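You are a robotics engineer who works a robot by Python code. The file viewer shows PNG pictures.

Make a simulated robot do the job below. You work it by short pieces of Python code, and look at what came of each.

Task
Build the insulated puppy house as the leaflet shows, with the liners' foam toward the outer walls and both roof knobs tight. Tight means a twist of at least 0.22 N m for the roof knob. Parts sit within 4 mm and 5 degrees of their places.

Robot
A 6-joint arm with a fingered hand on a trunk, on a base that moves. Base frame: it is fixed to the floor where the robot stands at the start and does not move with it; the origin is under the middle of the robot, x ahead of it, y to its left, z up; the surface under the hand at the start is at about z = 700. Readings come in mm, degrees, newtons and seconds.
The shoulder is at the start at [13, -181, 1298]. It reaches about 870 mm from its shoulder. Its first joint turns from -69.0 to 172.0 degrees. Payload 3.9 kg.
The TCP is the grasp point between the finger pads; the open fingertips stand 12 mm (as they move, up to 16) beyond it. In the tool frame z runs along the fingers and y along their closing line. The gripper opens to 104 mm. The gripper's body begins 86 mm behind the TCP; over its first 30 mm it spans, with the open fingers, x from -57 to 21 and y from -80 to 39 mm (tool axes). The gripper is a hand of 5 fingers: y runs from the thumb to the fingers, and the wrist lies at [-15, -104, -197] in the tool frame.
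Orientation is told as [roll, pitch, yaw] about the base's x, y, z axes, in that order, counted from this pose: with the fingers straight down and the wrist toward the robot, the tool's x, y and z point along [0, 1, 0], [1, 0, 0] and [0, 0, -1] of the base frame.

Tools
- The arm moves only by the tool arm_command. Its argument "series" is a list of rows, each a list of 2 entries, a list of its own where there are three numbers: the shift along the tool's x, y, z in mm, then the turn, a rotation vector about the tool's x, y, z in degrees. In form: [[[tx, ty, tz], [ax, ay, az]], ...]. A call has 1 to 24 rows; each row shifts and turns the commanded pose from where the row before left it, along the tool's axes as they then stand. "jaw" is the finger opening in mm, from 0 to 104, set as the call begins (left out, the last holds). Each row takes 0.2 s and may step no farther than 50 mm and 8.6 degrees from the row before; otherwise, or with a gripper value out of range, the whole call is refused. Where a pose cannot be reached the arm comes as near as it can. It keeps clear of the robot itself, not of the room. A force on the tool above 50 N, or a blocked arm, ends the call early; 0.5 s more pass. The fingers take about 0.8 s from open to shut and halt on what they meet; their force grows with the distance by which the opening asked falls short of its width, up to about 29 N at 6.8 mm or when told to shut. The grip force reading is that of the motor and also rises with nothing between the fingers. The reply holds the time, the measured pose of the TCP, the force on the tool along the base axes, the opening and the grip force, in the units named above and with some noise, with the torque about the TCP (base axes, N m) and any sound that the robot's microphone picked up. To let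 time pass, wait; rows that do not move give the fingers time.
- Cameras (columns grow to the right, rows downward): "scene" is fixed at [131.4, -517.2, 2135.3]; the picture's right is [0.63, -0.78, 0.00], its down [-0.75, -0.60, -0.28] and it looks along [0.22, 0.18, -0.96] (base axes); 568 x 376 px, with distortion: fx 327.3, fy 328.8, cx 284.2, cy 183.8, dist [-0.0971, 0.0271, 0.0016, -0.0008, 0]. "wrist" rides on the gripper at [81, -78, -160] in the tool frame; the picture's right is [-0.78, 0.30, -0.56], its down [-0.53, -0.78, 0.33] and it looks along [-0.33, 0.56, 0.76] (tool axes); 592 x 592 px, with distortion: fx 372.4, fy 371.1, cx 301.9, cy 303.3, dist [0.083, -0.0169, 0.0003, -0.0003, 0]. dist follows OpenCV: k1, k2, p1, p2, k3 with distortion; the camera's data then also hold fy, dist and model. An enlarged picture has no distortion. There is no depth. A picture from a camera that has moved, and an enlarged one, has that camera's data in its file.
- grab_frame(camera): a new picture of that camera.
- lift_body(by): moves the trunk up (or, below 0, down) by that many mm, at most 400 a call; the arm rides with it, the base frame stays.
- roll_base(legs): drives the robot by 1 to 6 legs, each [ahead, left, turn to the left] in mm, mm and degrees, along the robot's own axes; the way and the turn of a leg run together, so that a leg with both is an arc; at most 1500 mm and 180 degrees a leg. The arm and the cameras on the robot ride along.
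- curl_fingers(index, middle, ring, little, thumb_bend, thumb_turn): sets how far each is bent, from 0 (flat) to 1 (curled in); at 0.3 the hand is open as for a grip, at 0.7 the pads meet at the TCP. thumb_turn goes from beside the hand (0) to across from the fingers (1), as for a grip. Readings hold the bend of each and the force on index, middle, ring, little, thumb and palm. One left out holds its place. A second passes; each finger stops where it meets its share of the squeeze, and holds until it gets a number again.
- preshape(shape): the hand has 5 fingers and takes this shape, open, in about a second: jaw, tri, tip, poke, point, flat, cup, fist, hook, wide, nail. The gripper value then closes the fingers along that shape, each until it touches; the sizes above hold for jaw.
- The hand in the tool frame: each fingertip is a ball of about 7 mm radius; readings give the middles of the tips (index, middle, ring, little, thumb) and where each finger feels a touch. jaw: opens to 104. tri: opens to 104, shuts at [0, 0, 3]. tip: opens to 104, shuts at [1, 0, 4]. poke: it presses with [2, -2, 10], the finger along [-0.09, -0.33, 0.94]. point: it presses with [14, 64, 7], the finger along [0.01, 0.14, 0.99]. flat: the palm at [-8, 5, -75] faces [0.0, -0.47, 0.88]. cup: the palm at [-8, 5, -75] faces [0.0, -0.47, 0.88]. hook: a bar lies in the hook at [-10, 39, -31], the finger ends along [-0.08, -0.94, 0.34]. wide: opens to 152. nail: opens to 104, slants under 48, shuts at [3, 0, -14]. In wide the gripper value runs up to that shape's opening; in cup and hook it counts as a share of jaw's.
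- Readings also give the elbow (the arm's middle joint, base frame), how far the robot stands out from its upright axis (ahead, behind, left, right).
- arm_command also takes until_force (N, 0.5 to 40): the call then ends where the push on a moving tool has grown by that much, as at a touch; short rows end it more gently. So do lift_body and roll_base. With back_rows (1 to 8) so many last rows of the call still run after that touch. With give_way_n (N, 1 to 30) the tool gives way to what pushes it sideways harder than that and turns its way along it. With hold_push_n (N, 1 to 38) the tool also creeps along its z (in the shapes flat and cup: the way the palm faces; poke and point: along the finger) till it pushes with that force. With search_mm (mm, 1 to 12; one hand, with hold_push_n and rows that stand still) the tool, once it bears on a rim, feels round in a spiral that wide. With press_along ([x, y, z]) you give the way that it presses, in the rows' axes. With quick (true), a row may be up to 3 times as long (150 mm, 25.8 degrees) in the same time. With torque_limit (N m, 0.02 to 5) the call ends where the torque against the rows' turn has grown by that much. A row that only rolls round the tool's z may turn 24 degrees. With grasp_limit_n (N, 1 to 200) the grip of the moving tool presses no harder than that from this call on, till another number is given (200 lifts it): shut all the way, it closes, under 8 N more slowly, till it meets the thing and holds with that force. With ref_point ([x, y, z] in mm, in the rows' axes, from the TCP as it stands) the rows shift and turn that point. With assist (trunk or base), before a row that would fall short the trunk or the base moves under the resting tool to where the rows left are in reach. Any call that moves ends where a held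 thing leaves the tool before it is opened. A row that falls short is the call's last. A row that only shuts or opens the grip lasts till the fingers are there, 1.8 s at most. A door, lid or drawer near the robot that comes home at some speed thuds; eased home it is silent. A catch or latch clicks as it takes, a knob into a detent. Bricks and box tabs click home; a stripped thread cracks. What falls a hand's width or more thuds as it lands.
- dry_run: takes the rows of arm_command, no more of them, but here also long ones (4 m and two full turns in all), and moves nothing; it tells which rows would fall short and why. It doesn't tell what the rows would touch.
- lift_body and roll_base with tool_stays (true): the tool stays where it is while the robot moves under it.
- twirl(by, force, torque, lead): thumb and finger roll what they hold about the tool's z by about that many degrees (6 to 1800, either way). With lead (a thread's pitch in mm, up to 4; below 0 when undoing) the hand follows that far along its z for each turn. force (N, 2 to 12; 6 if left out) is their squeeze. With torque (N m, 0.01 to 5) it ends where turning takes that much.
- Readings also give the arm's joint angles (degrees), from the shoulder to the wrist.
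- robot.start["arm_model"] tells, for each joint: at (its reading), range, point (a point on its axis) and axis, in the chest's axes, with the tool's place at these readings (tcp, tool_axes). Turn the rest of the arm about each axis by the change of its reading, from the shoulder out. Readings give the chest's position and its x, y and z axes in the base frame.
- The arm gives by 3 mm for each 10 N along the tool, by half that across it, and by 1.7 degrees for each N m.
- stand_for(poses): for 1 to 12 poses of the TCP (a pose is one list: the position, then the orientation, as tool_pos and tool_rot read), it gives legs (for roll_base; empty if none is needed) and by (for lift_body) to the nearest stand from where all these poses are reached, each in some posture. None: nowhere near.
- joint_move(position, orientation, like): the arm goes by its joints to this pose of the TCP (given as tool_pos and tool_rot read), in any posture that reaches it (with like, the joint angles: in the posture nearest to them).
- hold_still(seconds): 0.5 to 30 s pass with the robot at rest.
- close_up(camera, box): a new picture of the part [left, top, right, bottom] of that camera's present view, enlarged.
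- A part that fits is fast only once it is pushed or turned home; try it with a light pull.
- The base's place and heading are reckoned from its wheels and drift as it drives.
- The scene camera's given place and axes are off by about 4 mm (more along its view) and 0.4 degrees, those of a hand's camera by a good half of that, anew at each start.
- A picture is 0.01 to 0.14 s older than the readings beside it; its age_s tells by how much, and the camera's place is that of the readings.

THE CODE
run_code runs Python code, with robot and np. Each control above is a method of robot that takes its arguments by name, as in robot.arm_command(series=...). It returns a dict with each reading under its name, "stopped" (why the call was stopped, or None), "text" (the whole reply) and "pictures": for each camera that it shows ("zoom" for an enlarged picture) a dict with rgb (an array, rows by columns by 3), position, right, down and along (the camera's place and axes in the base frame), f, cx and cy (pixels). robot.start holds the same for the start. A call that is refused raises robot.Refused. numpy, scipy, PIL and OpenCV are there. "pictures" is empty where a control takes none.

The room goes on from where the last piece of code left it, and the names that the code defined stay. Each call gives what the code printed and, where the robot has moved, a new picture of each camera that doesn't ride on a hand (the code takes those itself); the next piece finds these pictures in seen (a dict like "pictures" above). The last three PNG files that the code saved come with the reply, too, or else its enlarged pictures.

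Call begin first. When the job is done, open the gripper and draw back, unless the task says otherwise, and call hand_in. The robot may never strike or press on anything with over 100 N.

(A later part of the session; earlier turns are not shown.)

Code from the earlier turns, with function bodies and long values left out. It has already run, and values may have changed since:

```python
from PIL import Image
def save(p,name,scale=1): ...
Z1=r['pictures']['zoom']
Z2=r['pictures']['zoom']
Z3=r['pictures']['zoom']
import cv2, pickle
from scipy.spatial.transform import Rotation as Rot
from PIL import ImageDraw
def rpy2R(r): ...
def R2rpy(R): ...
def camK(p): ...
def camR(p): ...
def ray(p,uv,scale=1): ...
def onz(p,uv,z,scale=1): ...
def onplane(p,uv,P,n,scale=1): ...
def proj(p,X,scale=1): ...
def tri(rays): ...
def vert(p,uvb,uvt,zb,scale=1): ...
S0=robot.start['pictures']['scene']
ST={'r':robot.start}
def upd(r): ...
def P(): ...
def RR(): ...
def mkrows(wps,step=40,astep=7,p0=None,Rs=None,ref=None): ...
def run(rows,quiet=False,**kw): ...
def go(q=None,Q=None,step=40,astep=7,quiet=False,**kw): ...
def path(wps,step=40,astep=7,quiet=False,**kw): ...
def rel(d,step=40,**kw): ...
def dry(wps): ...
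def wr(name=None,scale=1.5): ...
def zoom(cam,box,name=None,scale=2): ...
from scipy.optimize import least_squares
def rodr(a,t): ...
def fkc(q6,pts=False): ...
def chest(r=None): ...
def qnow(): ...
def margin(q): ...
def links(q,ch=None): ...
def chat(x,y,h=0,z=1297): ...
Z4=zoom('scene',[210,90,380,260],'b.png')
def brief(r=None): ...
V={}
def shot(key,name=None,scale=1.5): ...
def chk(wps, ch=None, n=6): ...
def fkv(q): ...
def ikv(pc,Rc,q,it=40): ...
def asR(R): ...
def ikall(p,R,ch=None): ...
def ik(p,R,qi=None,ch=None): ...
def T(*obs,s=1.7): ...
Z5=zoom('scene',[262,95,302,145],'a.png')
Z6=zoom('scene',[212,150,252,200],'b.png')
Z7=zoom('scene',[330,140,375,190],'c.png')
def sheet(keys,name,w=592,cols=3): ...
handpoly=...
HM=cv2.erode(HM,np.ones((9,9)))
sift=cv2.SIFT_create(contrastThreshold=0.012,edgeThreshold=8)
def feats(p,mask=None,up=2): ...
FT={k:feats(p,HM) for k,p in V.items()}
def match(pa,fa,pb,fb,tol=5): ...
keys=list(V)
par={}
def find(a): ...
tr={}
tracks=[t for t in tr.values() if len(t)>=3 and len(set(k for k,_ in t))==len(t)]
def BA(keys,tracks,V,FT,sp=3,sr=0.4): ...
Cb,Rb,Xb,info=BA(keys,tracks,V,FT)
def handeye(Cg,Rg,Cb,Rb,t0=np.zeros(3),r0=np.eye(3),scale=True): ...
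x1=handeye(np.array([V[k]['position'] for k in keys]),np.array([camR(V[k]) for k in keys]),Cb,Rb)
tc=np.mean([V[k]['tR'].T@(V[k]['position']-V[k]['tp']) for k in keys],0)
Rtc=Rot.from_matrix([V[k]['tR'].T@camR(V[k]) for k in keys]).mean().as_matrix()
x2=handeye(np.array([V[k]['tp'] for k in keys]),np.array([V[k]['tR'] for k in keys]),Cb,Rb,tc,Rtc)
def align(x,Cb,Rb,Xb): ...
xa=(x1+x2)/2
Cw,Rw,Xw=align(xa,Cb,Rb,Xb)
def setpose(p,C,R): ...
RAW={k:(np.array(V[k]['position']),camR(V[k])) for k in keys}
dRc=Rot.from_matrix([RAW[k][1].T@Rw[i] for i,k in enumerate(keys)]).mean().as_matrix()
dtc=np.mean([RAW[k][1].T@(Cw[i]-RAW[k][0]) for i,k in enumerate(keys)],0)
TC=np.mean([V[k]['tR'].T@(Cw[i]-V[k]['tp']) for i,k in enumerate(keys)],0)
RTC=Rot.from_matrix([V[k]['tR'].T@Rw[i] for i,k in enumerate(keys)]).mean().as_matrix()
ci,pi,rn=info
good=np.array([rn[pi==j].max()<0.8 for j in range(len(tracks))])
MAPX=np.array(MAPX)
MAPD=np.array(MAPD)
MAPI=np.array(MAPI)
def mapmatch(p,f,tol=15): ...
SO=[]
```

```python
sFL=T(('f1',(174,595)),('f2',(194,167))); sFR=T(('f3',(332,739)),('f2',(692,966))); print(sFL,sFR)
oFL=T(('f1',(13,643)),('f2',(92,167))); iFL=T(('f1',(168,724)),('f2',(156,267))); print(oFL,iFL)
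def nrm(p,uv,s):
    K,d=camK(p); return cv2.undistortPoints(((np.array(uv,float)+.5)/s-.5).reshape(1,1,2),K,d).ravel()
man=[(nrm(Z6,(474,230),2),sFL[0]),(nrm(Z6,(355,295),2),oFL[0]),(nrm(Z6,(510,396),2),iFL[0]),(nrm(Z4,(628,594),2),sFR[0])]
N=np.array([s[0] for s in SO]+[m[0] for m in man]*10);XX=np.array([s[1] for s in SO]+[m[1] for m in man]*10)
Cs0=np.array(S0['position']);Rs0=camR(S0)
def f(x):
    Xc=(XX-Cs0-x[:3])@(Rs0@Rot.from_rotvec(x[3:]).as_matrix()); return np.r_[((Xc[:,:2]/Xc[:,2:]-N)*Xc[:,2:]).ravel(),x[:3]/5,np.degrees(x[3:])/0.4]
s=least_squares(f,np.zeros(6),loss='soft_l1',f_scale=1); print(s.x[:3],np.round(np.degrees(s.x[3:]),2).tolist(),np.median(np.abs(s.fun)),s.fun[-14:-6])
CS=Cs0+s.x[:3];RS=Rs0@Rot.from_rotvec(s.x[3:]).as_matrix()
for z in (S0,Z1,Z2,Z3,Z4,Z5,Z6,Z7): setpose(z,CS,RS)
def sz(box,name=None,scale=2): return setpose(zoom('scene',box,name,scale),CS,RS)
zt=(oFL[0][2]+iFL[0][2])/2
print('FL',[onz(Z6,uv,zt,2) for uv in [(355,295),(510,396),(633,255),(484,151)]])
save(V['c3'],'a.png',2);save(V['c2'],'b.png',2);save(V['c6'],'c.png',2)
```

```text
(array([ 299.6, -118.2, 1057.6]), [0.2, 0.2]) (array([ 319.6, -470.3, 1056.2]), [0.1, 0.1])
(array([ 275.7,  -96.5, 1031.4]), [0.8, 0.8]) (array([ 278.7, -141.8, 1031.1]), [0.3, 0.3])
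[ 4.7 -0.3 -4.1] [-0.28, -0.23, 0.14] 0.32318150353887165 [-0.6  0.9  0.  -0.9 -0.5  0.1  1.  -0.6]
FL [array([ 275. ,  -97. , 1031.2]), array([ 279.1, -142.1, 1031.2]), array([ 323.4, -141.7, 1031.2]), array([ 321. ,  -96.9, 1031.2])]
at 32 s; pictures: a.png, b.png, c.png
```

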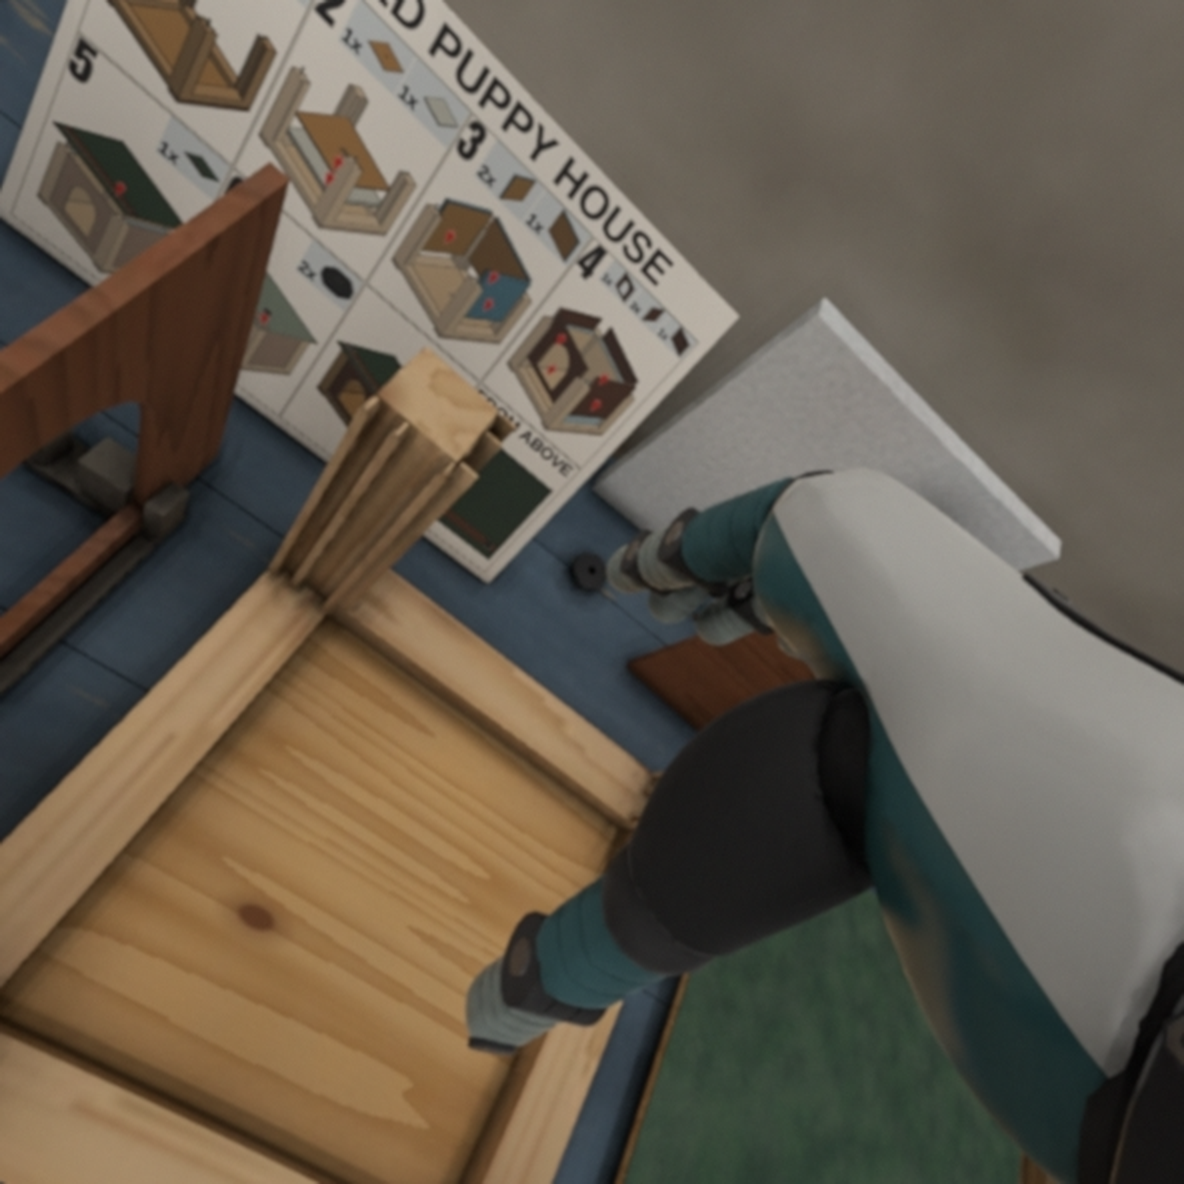

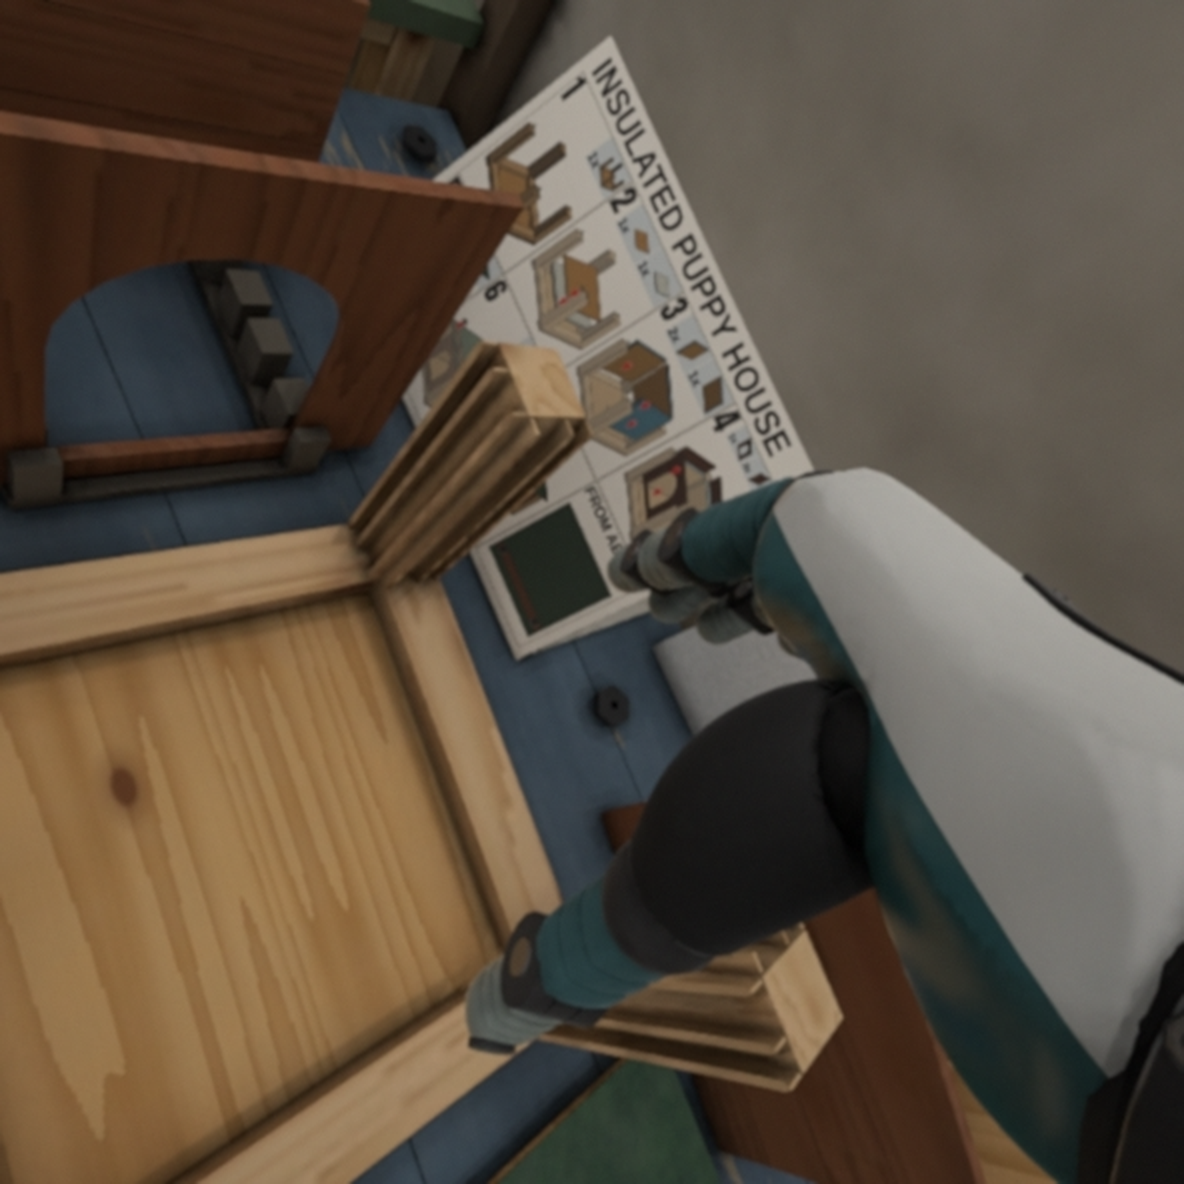

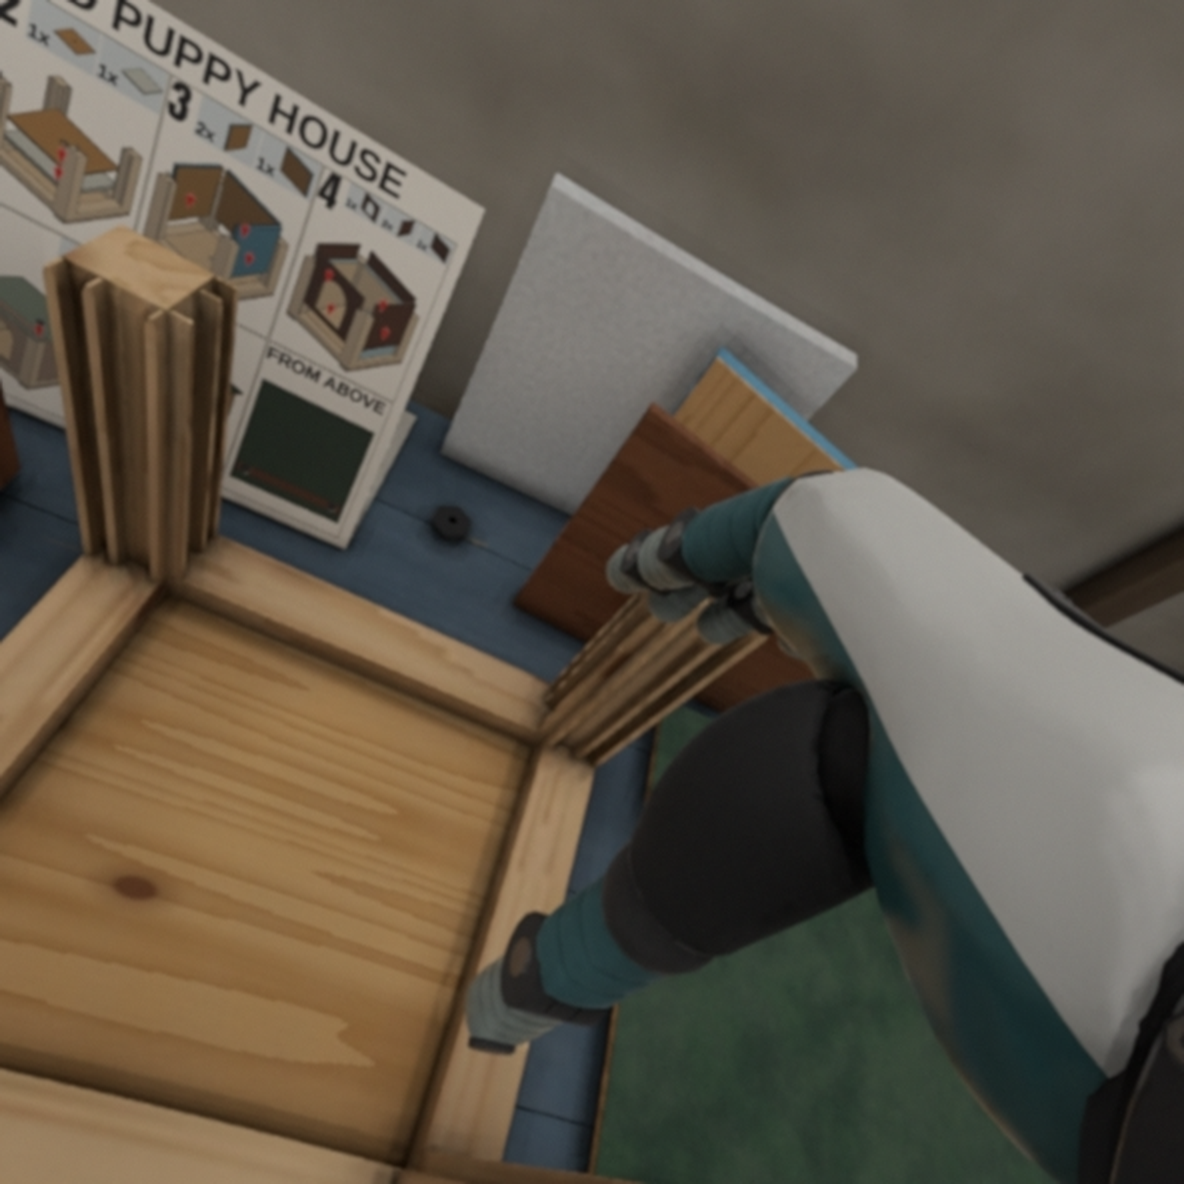

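```python
def TT(*obs):
    X,e=tri([ray(p if not isinstance(p,str) else V[p],uv,s) for p,uv,s in obs]); print('  ',X,e); return X
print('BL post top')
bl1=TT((Z5,(442,192),2),('c3',(378,395),2),('c6',(63,258),2))
bl2=TT((Z5,(583,279),2),('c3',(458,461),2),('c6',(167,309),2),('c2',(528,416),2))
bl3=TT((Z5,(681,169),2),('c3',(501,413),2),('c6',(216,276),2),('c2',(585,419),2))
bl4=TT((Z5,(543,83),2),('c3',(425,349),2),('c6',(124,227),2),('c2',(553,350),2))
print('BR post top')
br1=TT((Z7,(521,250),2),('c2',(765,977),2))
br2=TT((Z7,(674,348),2),('c2',(802,1073),2))
br3=TT((Z7,(765,222),2),('c2',(843,1018),2))
br4=TT((Z7,(609,124),2),('c2',(804,926),2))
print('FL');TT((Z6,(633,255),2),('f1',(259,610),1.7),('f2',(258,269),1.7));TT((Z6,(484,151),2),('f1',(137,532),1.7))
print('FR');fr1=TT(('f3',(207,686),1.7),('f2',(578,955),1.7));fr2=TT(('f3',(216,862),1.7),(Z4,(636,640),2));fr3=TT(('f3',(331,673),1.7),('f2',(627,865),1.7))
print('stud base');TT((Z6,(495,272),2),('f1',(161,617),1.7),('f2',(182,218),1.7))
print('sill');TT((Z5,(443,608),2),('c3',(271,571),2),('c6',(84,555),2),('c2',(348,524),2));TT((Z7,(474,653),2),('c6',(594,764),2))
print('recess');TT((Z7,(346,563),2),('c6',(541,741),2));TT((Z5,(587,680),2),('c6',(164,585),2),('c3',(327,611),2));TT((Z6,(803,587),2),('f2',(158,532),1.7))
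```

```text
BL post top
   [608.7 -79.  983.4] [0.4, 0.3, 0.1]
   [ 611.1 -123.8  984.5] [0.5, 0.3, 0.5, 1.1]
   [ 654.8 -122.4  979. ] [0.6, 0.5, 0.1, 0.6]
   [652.9 -76.4 976.5] [0.6, 0.6, 1.2, 1.4]
BR post top
   [ 627.1 -431.   986.2] [0.1, 0.1]
   [ 630.5 -475.7  983.6] [0.5, 0.5]
   [ 675.1 -473.9  977.7] [0.2, 0.2]
   [ 673.3 -427.5  976.9] [0.5, 0.5]
FL
   [ 324.  -140.  1026.5] [0.3, 0.1, 0.3]
   [ 322.5  -93.6 1023. ] [0.2, 0.2]
FR
   [ 295.3 -448.2 1031.9] [0.2, 0.2]
   [ 298.7 -495.1 1029.9] [0.1, 0.1]
   [ 339.5 -445.9 1027.2] [0.6, 0.6]
stud base
   [ 300.4 -118.8 1031.7] [0.7, 1.2, 0.7]
sill
   [595.1 -80.  750.9] [0.9, 1.3, 1.5, 1.1]
   [ 618.6 -475.1  749.3] [1.2, 1.2]
recess
   [ 621.4 -428.6  738.9] [1.5, 1.5]
   [ 607.4 -124.9  732.9] [1.7, 0.2, 1.6]
   [ 325.7 -151.7  748. ] [0.9, 0.9]
at 32 s; pictures: none, as the robot has not moved
```

```python
TH=3.13; HO=np.array([475.5,-285.3,0]); HR=Rot.from_euler('z',TH,degrees=True).as_matrix()
def H2W(h): return np.array(h,float)@HR.T+HO
def W2H(w): return (np.array(w,float)-HO)@HR
def ztop(u): return 1031.3-(u+189.4)*np.tan(np.radians(8))
def rect(p,O,ea,eb,ar,br,res=8,grid=10,name=None):
    # picture of plane O+a*ea+b*eb ; a to the right, b up
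    a=np.arange(ar[0],ar[1],1/res);b=np.arange(br[1],br[0],-1/res)
    A,B=np.meshgrid(a,b); X=np.array(O)+A[...,None]*np.array(ea)+B[...,None]*np.array(eb)
    K,d=camK(p); Xc=(X-p['position'])@camR(p); x=Xc[...,0]/Xc[...,2];y=Xc[...,1]/Xc[...,2];r2=x*x+y*y
    k=1+d[0]*r2+d[1]*r2*r2; xd=x*k+2*d[2]*x*y+d[3]*(r2+2*x*x); yd=y*k+d[2]*(r2+2*y*y)+2*d[3]*x*y
    mx=(K[0,0]*xd+K[0,2]).astype(np.float32);my=(K[1,1]*yd+K[1,2]).astype(np.float32); bad=(Xc[...,2]<10)|(r2>2.5); mx[bad]=-9
    im=Image.fromarray(cv2.remap(p['rgb'].astype(np.uint8),mx,my,cv2.INTER_CUBIC)); D=ImageDraw.Draw(im,'RGBA')
    if grid:
        for g in range(int(np.ceil(ar[0]/grid))*grid,int(ar[1])+1,grid): D.line([((g-ar[0])*res,0),((g-ar[0])*res,im.height)],fill=(0,255,255,70)); D.text(((g-ar[0])*res+2,2),str(g),fill=(255,255,0,255))
        for g in range(int(np.ceil(br[0]/grid))*grid,int(br[1])+1,grid): D.line([(0,(br[1]-g)*res),(im.width,(br[1]-g)*res)],fill=(0,255,255,70)); D.text((2,(br[1]-g)*res+1),str(g),fill=(255,255,0,255))
    if name: im.save(name)
    return im
EU=HR[:,0];EV=HR[:,1];EZ=np.array([0,0,1.])
def rtop(p,u,v,dz=-1,w=42,res=7):  # right = -v, up = u
    return rect(p,H2W([0,0,ztop(0)+dz]),-EV,EU-EZ*np.tan(np.radians(8)),(-v-w,-v+w),(u-w,u+w),res)
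def tile(ims,name,cols=2):
    w=max(i.width for i in ims);h=max(i.height for i in ims); rows=(len(ims)+cols-1)//cols; o=Image.new('RGB',(w*cols,h*rows))
    for k,i in enumerate(ims): o.paste(i,((k%cols)*w,(k//cols)*h))
    o.save(name)
Z8=sz([290,200,325,240])
tile([rtop(Z5,160,170),rtop(Z7,160,-170),rtop(Z6,-160,170),rtop(Z8,-160,-170)],'a.png')
def rz(p,u,v,z,w=42,res=7,grid=10): return rect(p,H2W([0,0,z]),-EV,EU,(-v-w,-v+w),(u-w,u+w),res,grid)
tile([rz(Z5,160,170,749),rz(Z7,160,-170,749),rz(Z6,-160,170,749),rtop(V['f3'],-160,-170)],'b.png')
```

```text
at 32 s; pictures: a.png, b.png
```

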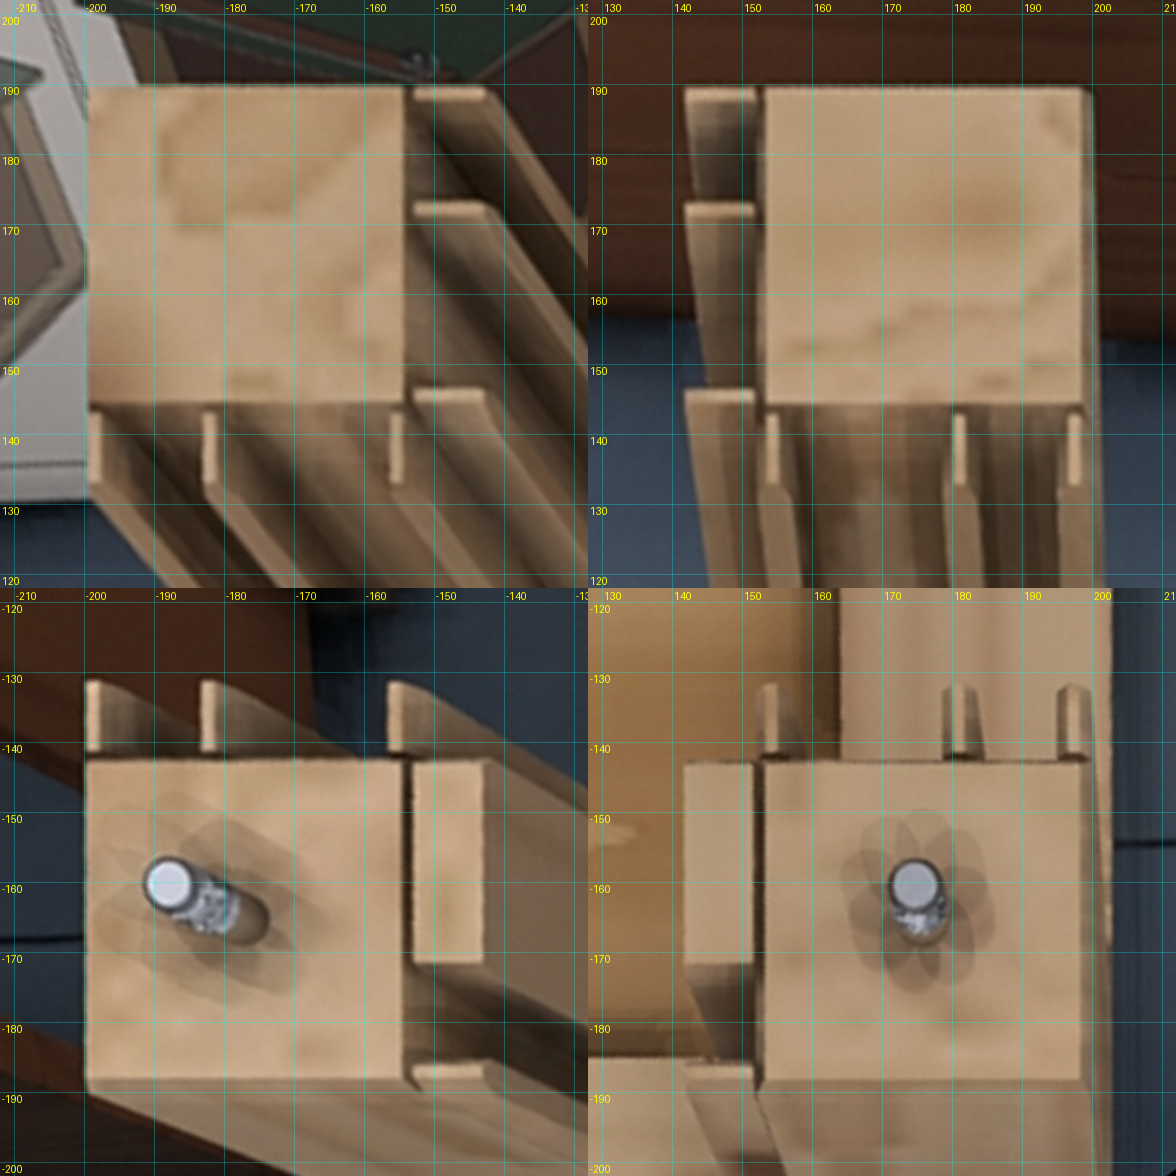

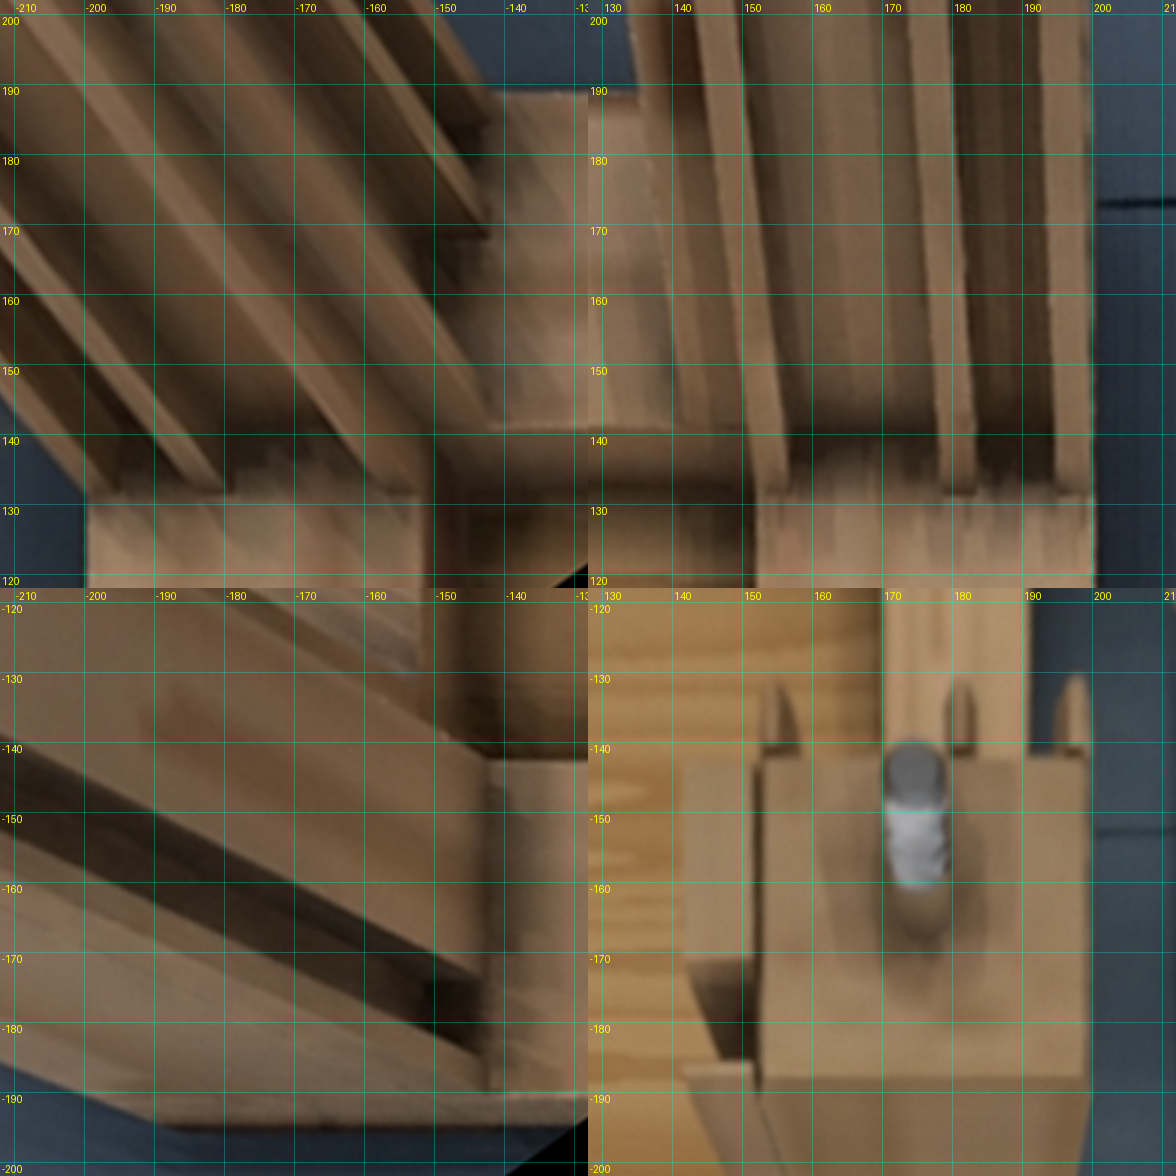

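```python
zb=700
print('foam',vert(Z3,(291,286),(359,62),zb,2))
TT((Z3,(359,62),2),('c6',(552,189),2),('c3',(822,314),2)); TT((Z3,(373,39),2),('c6',(557,173),2),('c3',(824,297),2));TT((Z3,(762,246),2),('c6',(857,356),2),('c3',(1060,543),2));TT((Z3,(748,268),2),('c6',(856,368),2),('c3',(1057,558),2))
print('wallR',vert(Z3,(331,501),(402,337),zb,2),vert(Z3,(640,716),(756,615),zb,2))
print('linerR',vert(Z3,(742,659),(873,549),zb,2)); TT((Z3,(539,258),2),('c6',(715,361),2));TT((Z3,(555,238),2),('c6',(723,349),2))
print('linerF',vert(Z2,(697,640),(566,476),zb,2))
print('linerB',vert(Z1,(381,493),(270,353),zb,2))
print('back',vert(Z1,(541,597),(461,478),zb,2),vert(Z1,(752,340),(713,172),zb,2))
print('door',vert(Z1,(932,442),(911,255),zb,2))
print('table corner',onz(Z2,(160,342),zb,2),onz(Z1,(742,15),zb,2))
print('knob');TT((Z1,(752,90),2),('c2',(422,142),2));TT((Z3,(273,386),2),('c2',(615,705),2),('c6',(452,519),2))
Z9=sz([258,55,288,85],'a.png'); Z10=sz([315,170,480,325],'b.png')
```

```text
foam (array([ 893.9, -231.6,  700. ]), array([ 893.5, -230.6, 1000.5]))
   [ 892.4 -231.7 1001.5] [0.8, 2.2, 2.0]
   [ 913.3 -227.9 1000.5] [0.2, 0.3, 0.1]
   [ 942.1 -508.5 1000.6] [1.0, 0.2, 0.8]
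   [ 924.4 -509.4 1000.2] [0.2, 0.2, 0.3]
wallR (array([ 764.3, -364.3,  700. ]), array([ 764. , -363. ,  973.6])) (array([ 768. , -645.5,  700. ]), array([ 768. , -645.4,  930.9]))
linerR (array([ 853.3, -680.7,  700. ]), array([ 853.5, -680. ,  929.6]))
   [ 866.8 -399.3  971.3] [0.2, 0.2]
   [ 882.2 -400.6  975.2] [0.9, 0.9]
linerF (array([231.9,   6.6, 700. ]), array([233.9,   6.3, 972.3]))
linerB (array([325.4, 350.6, 700. ]), array([324.3, 350.9, 934.9]))
back (array([340.7, 177.8, 700. ]), array([340.6, 177.8, 923.8])) (array([634.9, 198.6, 700. ]), array([640.1, 194.9, 940. ]))
door (array([657.2,  11.9, 700. ]), array([657.5,  11.7, 985.6]))
table corner [170.9 367.1 700. ] [885.3 429.2 700. ]
knob
   [821.6 357.1 717.3] [0.8, 0.8]
   [ 805.2 -275.3  720.1] [0.2, 0.7, 0.9]
at 32 s; pictures: a.png, b.png
```

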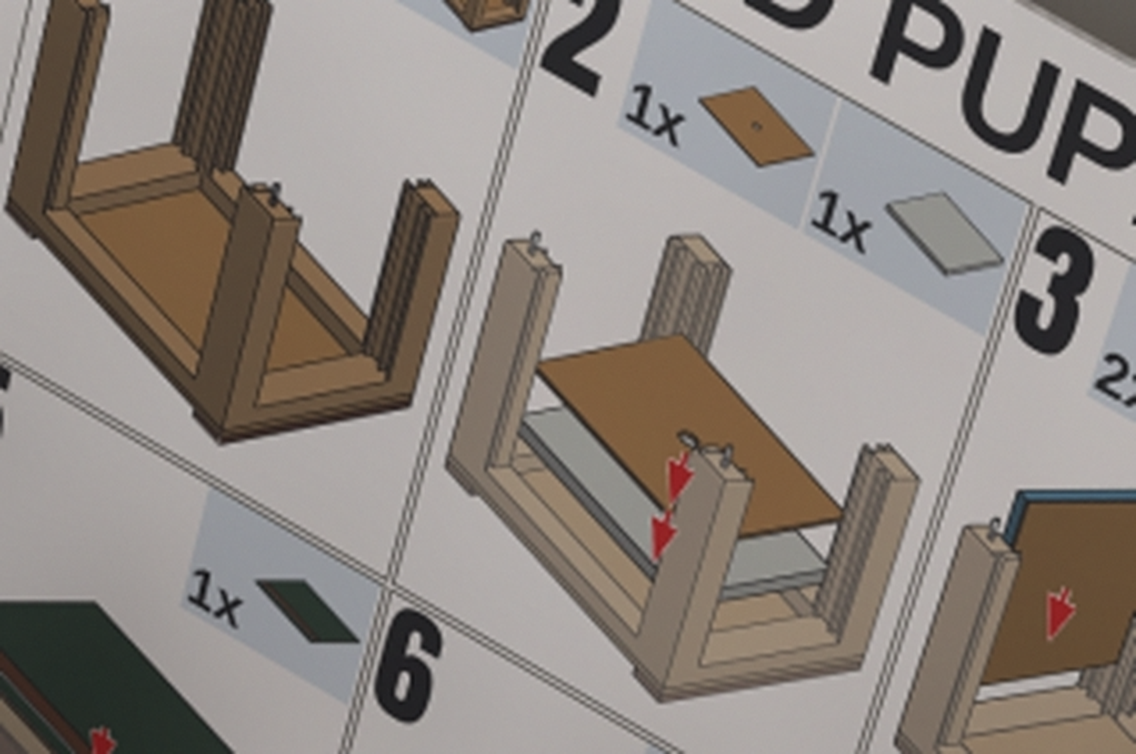

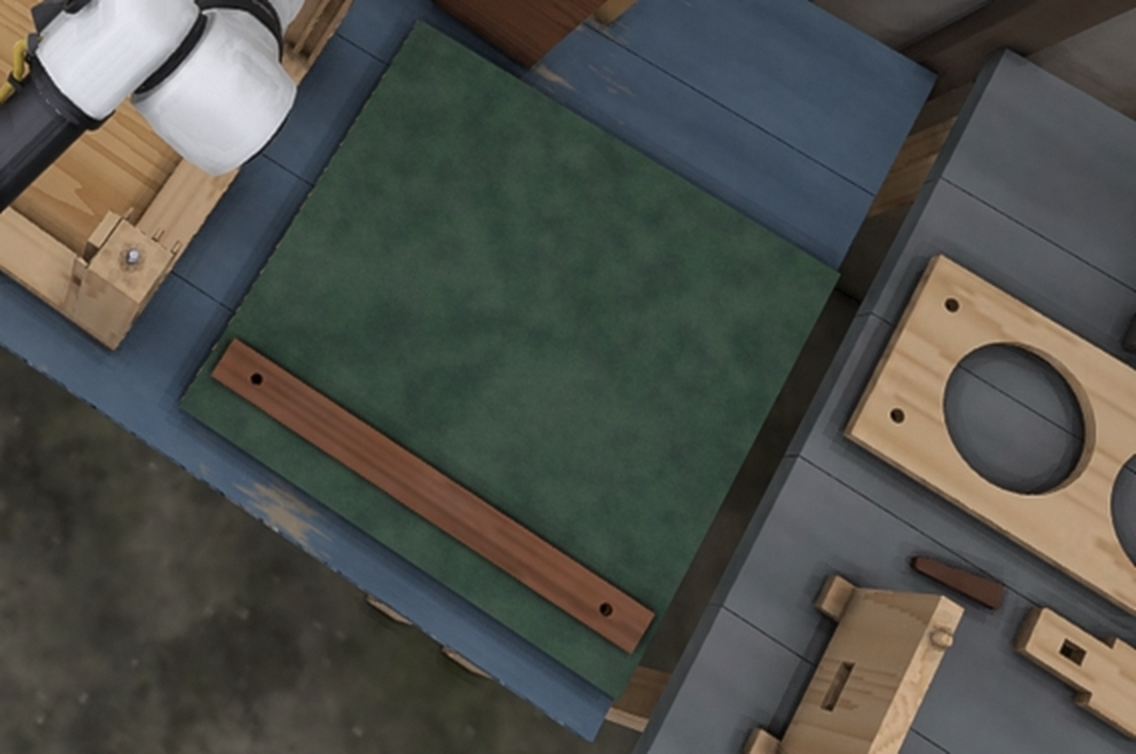

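```python
Z11=sz([60,140,290,340],'a.png')
print('table front edge',onz(Z10,(0,348),700,2),onz(Z10,(593,741),700,2),onz(Z2,(160,342),700,2),'back right',onz(Z10,(937,73),700,2))
print('roof',[onz(Z10,uv,709,2) for uv in [(181,406),(418,18),(838,273),(620,702)]])
for poses in ([[[917,-370,975],[0,0,6]]],[[[917,-370,975],[0,0,6]],[[917,-370,1280],[0,0,6]]],[[[805,-275,712],[0,0,0]]],[[[821,357,712],[0,0,0]]]):
    r=robot.stand_for(poses=poses); print(r['text'])
```

```text
table front edge [ 233.6 -410.3  700. ] [  292.7 -1022.1   700. ] [170.9 367.1 700. ] back right [1010.  -956.6  700. ]
roof [array([ 295.5, -572.8,  709. ]), array([ 737.6, -530.1,  709. ]), array([ 775.4, -977.8,  709. ]), array([  332.7, -1020.2,   709. ])]
Traceback (most recent call last):
  File "code23", line 6, in <module>
    r=robot.stand_for(poses=poses); print(r['text'])
Refused: a pose must be a list of 6 entries
at 32 s; pictures: a.png
```

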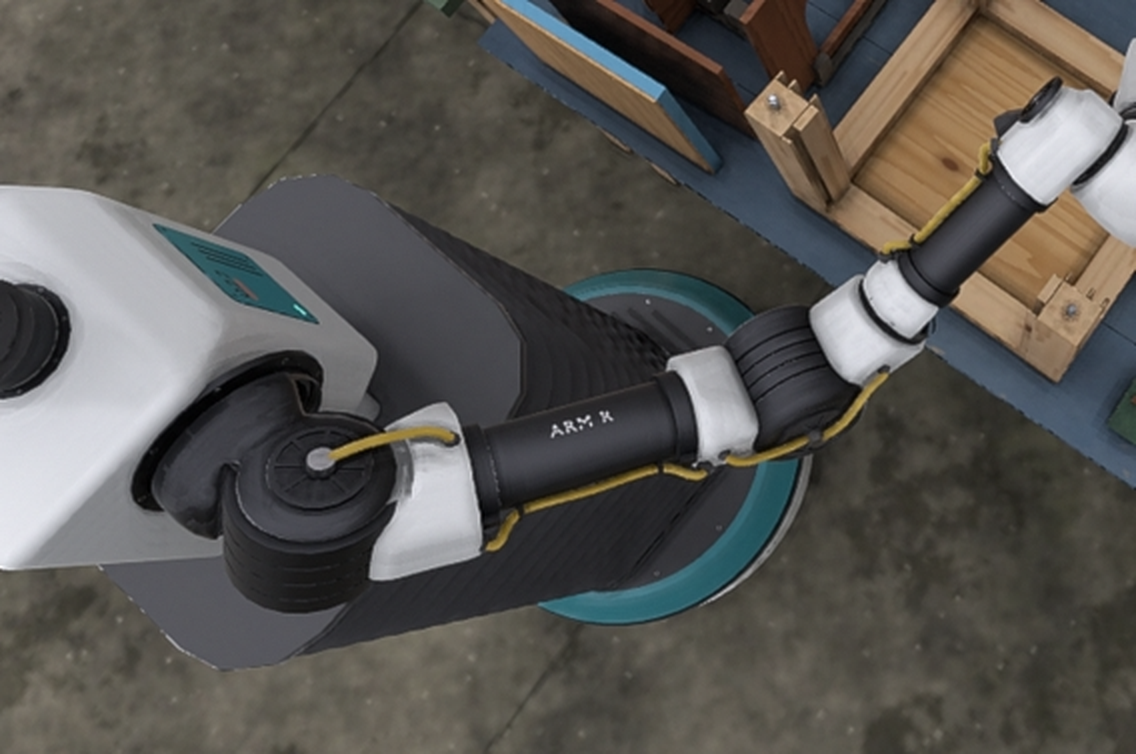

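```python
for poses in ([[917,-370,975,0,0,6]],[[917,-370,975,0,0,6],[917,-370,1280,0,0,6]],[[805,-275,712,0,0,0]],[[821,357,712,0,0,0]],[[917,-370,975,0,-30,6]]):
    r=robot.stand_for(poses=poses); print(r['text'].replace('\n',' | '))
for z in (850,900,950,1000):
    print(z,[onz(Z11,uv,z,2) for uv in [(335,177),(375,192),(490,295),(523,338),(518,412),(300,652),(235,669)]])
```

```text
legs: [[225.0, -300.0, 0.0], [0.0, 0.0, 30.0]] | by: -400.0
legs: None | by: None
legs: [[150.0, -75.0, 0.0], [0.0, 0.0, 30.0]] | by: -400.0
legs: [[150.0, 75.0, 0.0], [0.0, 0.0, 60.0]] | by: -400.0
legs: [[225.0, -300.0, 0.0], [0.0, 0.0, 15.0]] | by: -400.0
850 [array([-49.6, 285.3, 850. ]), array([-33.3, 236.6, 850. ]), array([-35. ,  50.4, 850. ]), array([-45.9, -11.8, 850. ]), array([-105.8,  -64. ,  850. ]), array([-415.3,  -61. ,  850. ]), array([-467.5,  -21.5,  850. ])]
900 [array([-42.4, 253.9, 900. ]), array([-26.7, 207.2, 900. ]), array([-28.3,  28.2, 900. ]), array([-38.8, -31.5, 900. ]), array([-96.4, -81.7, 900. ]), array([-393.7,  -78.8,  900. ]), array([-443.9,  -40.8,  900. ])]
950 [array([-35.1, 222.6, 950. ]), array([-20.1, 177.8, 950. ]), array([-21.6,   6.1, 950. ]), array([-31.7, -51.3, 950. ]), array([-86.9, -99.4, 950. ]), array([-372.2,  -96.6,  950. ]), array([-420.4,  -60.2,  950. ])]
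1000 [array([ -27.9,  191.3, 1000. ]), array([ -13.5,  148.3, 1000. ]), array([ -15. ,  -16.1, 1000. ]), array([ -24.6,  -71. , 1000. ]), array([ -77.5, -117.1, 1000. ]), array([-350.7, -114.4, 1000. ]), array([-396.8,  -79.5, 1000. ])]
at 32 s; pictures: scene
```

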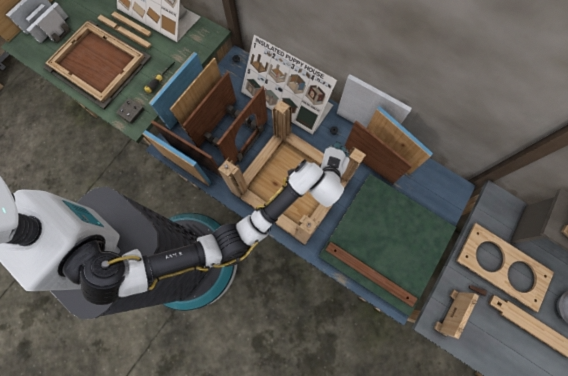

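```python
OD={'R':np.eye(3),'t':np.zeros(3)}
def P(): return OD['R']@np.array(ST['r']['tool_pos'],float)+OD['t']
def RR(): return OD['R']@rpy2R(ST['r']['tool_rot'])
def chest(r=None):
    r=r or ST['r']; C=np.array(r['chest axes']).T; u,s,vt=np.linalg.svd(C); return OD['R']@np.array(r['chest position'],float)+OD['t'],OD['R']@u@vt
def base():
    b=ST['r']['robot x, y, heading']; p=OD['R']@np.array([b[0],b[1],0])+OD['t']; return np.array([p[0],p[1],b[2]+np.degrees(np.arctan2(OD['R'][1,0],OD['R'][0,0]))])
def F(): return OD['R']@np.array(ST['r']['wrist_force'],float)
def brief(r=None):
    r=r or ST['r']
    print('t',r['time_s'],'W',P(),'H',W2H(P()),'rpy',R2rpy(RR()),'F',F(),'M',r['moment'],'open',r['opening'],'g',r['grasp_force'],'STOP:' if r['stopped'] else '',r['stopped'] or '')
    known=('time_s','tool_pos','tool_rot','wrist_force','moment','opening','grasp_force','shape','bend','finger forces','fingertips','joint angles','elbow','trunk travel','robot x','stands out','chest ','joints allow')
    for l in r['text'].split('\n'):
        if l and not l.startswith(known): print('   !!',l)
def fixw(p):
    C=np.array(p['position'],float);R=camR(p)
    tp=np.array(ST['r']['tool_pos'],float);tR=rpy2R(ST['r']['tool_rot'])
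    C1=C+R@dtc;R1=R@dRc;C2=tp+tR@TC;R2=tR@RTC
    if np.linalg.norm(C1-C2)<5: C1=(C1+C2)/2;R1=Rot.from_matrix([R1,R2]).mean([2,1]).as_matrix()
    p['odo']=(C1,R1); setpose(p,OD['R']@C1+OD['t'],OD['R']@R1); p['tp']=P();p['tR']=RR(); return p
def shot(key=None,name=None,scale=1.5):
    p=fixw(wr(name,scale))
    if key: V[key]=p
    return p
def wz(box,name=None,scale=1.5): return fixw(zoom('wrist',box,name,scale))
def locate(ps,tol=30,apply=True):
    obs=[]
    for i,p in enumerate(ps):
        setpose(p,OD['R']@p['odo'][0]+OD['t'],OD['R']@p['odo'][1])
        f=feats(p,HM if 'dist' in p else None); m=mapmatch(p,f,tol); obs.append((f['n'][m[:,0]],MAPX[m[:,1]]))
    print('matches',[len(o[0]) for o in obs])
    if sum(len(o[0]) for o in obs)<12: print('too few'); return
    m=np.mean([p['position'] for p in ps],0)
    def f(x):
        G=Rot.from_rotvec([0,0,x[2]/1000]).as_matrix(); out=[]
        for i,p in enumerate(ps):
            d=x[3+6*i:9+6*i]; C=G@(p['position']-m)+m+[x[0],x[1],0]+d[:3]; R=G@camR(p)@Rot.from_rotvec(d[3:]/1000).as_matrix()
            Xc=(obs[i][1]-C)@R; out+= [((Xc[:,:2]/Xc[:,2:]-obs[i][0])*372/0.6).ravel(),d[:3]/0.7,d[3:]/1.2]
        return np.concatenate(out)
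    s=least_squares(f,np.zeros(3+6*len(ps)),loss='soft_l1'); s=least_squares(f,s.x,loss='cauchy',f_scale=2); x=s.x
    sd=np.sqrt(np.diag(np.linalg.pinv(s.jac.T@s.jac)))[:3]
    print('shift',x[:2],'yaw %.2f'%np.degrees(x[2]/1000),'sd',sd,'res %.2f'%np.median(np.abs(s.fun)),'rest',x[3:])
    if apply:
        G=Rot.from_rotvec([0,0,x[2]/1000]).as_matrix()
        for i,p in enumerate(ps):
            d=x[3+6*i:9+6*i]; setpose(p,G@(p['position']-m)+m+[x[0],x[1],0]+d[:3],G@camR(p)@Rot.from_rotvec(d[3:]/1000).as_matrix())
            p['tp']=G@(p['tp']-m)+m+[x[0],x[1],0]; p['tR']=G@p['tR']
        OD['R']=G@OD['R']; OD['t']=G@(OD['t']-m)+m+[x[0],x[1],0]
def drive(x,y,h,**kw):
    # straight to (x,y), with the turn apart
    b=base(); a=np.radians(b[2]); d=np.array([x-b[0],y-b[1]]); legs=[]
    if np.linalg.norm(d)>2: legs.append([float(d[0]*np.cos(a)+d[1]*np.sin(a)),float(-d[0]*np.sin(a)+d[1]*np.cos(a)),0])
    if abs(h-b[2])>0.7: legs.append([0,0,float(h-b[2])])
    if legs: upd(robot.roll_base(legs=legs,**kw)); brief()
    print('base',base(),'stands out',ST['r']['stands out'])
locate([shot()],apply=False)
go([480,-250,1130],[0,-10,0])
drive(-550,4,0)
chk([([0,-250,1000],[0,-30,0]),([0,-250,850],[0,-30,10])])
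```

```text
matches [293]
shift [ 0.2 -0.4] yaw -0.05 sd [0.8 0.8 1.3] res 0.16 rest [ 0.   0.  -0.2 -0.6 -0.3 -0.3]
t 33.8 W [ 480.3 -248.8 1127.8] H [   6.8   36.2 1127.8] rpy [ 0.  -9.8  0. ] F [ 0.5 -0.6  0.1] M [0.01, -0.01, 0.02] open 103.8 g 0.1  
t 36.5 W [  83.3 -250.4 1127.7] H [-389.7   56.3 1127.7] rpy [-0.1 -9.7  0. ] F [-0.4 -0.3 -0.8] M [0.0, 0.01, -0.01] open 103.8 g 0.0  
base [-552.8   -0.1    0.3] stands out [704.0, 307.0, 284.0, 311.0]
[   0. -250. 1000.] [  0. -30.   0.] q [  4.5   4.6 108.9   2.8 -46.1   2.2] margin 27 err 0 elbow [-480.4 -209.7 1024.8]
[   0. -250.  850.] [  0. -30.  10.] q [  3.6   8.8  85.8  32.7 -24.5 -26.1] margin 28 err 0 elbow [-485.5 -234.  1026.9]
at 37 s; pictures: scene
```

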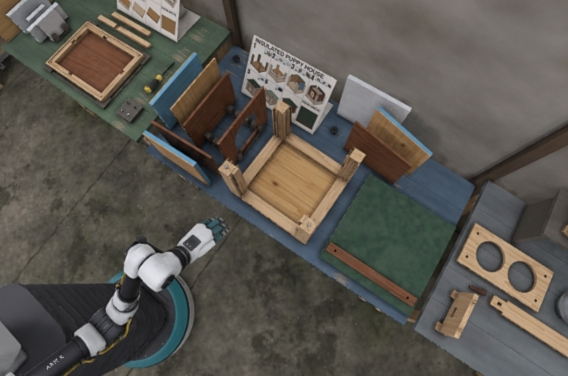

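```python
go([-50,-250,1000],[0,-10,25]); shot('u0','a.png')
r=upd(robot.lift_body(by=-200)); brief(); print(r['chest position'],r['chest axes'],r['stands out'])
r=upd(robot.lift_body(by=-200)); brief(); print(r['chest position'],r['chest axes'],r['stands out'],r['trunk travel left (down, up)'])
shot('u1','b.png')
```

```text
t 38.8 W [ -52.4 -252.9 1000.2] H [-525.3   61.2 1000.2] rpy [ 0.  -9.9 25.1] F [0.8 0.1 0.3] M [0.0, 0.01, 0.04] open 103.8 g 0.0  
t 41.9 W [ -51.7 -251.9  800.9] H [-524.6   62.1  800.9] rpy [ -0.1 -10.   25.1] F [-0.5  0.9 -0.2] M [0.0, -0.03, -0.03] open 103.8 g 0.2  
[-550.3, -5.7, 1151.8] [[0.9943, 0.0025, -0.1066], [-0.0023, 1.0, 0.0026], [0.1066, -0.0023, 0.9943]] [574.0, 307.0, 284.0, 378.0]
t 45.0 W [ -51.9 -251.5  601.4] H [-524.8   62.5  601.4] rpy [ -0.2 -10.1  25. ] F [-0.5 -0.7  0.3] M [0.03, 0.04, 0.0] open 103.8 g 0.0  
[-469.5, -6.0, 929.0] [[0.9138, 0.0033, -0.4061], [-0.0023, 1.0, 0.003], [0.4061, -0.0018, 0.9138]] [573.0, 307.0, 284.0, 486.0] [-55.0, 402.0]
at 45 s; pictures: scene, a.png, b.png
```

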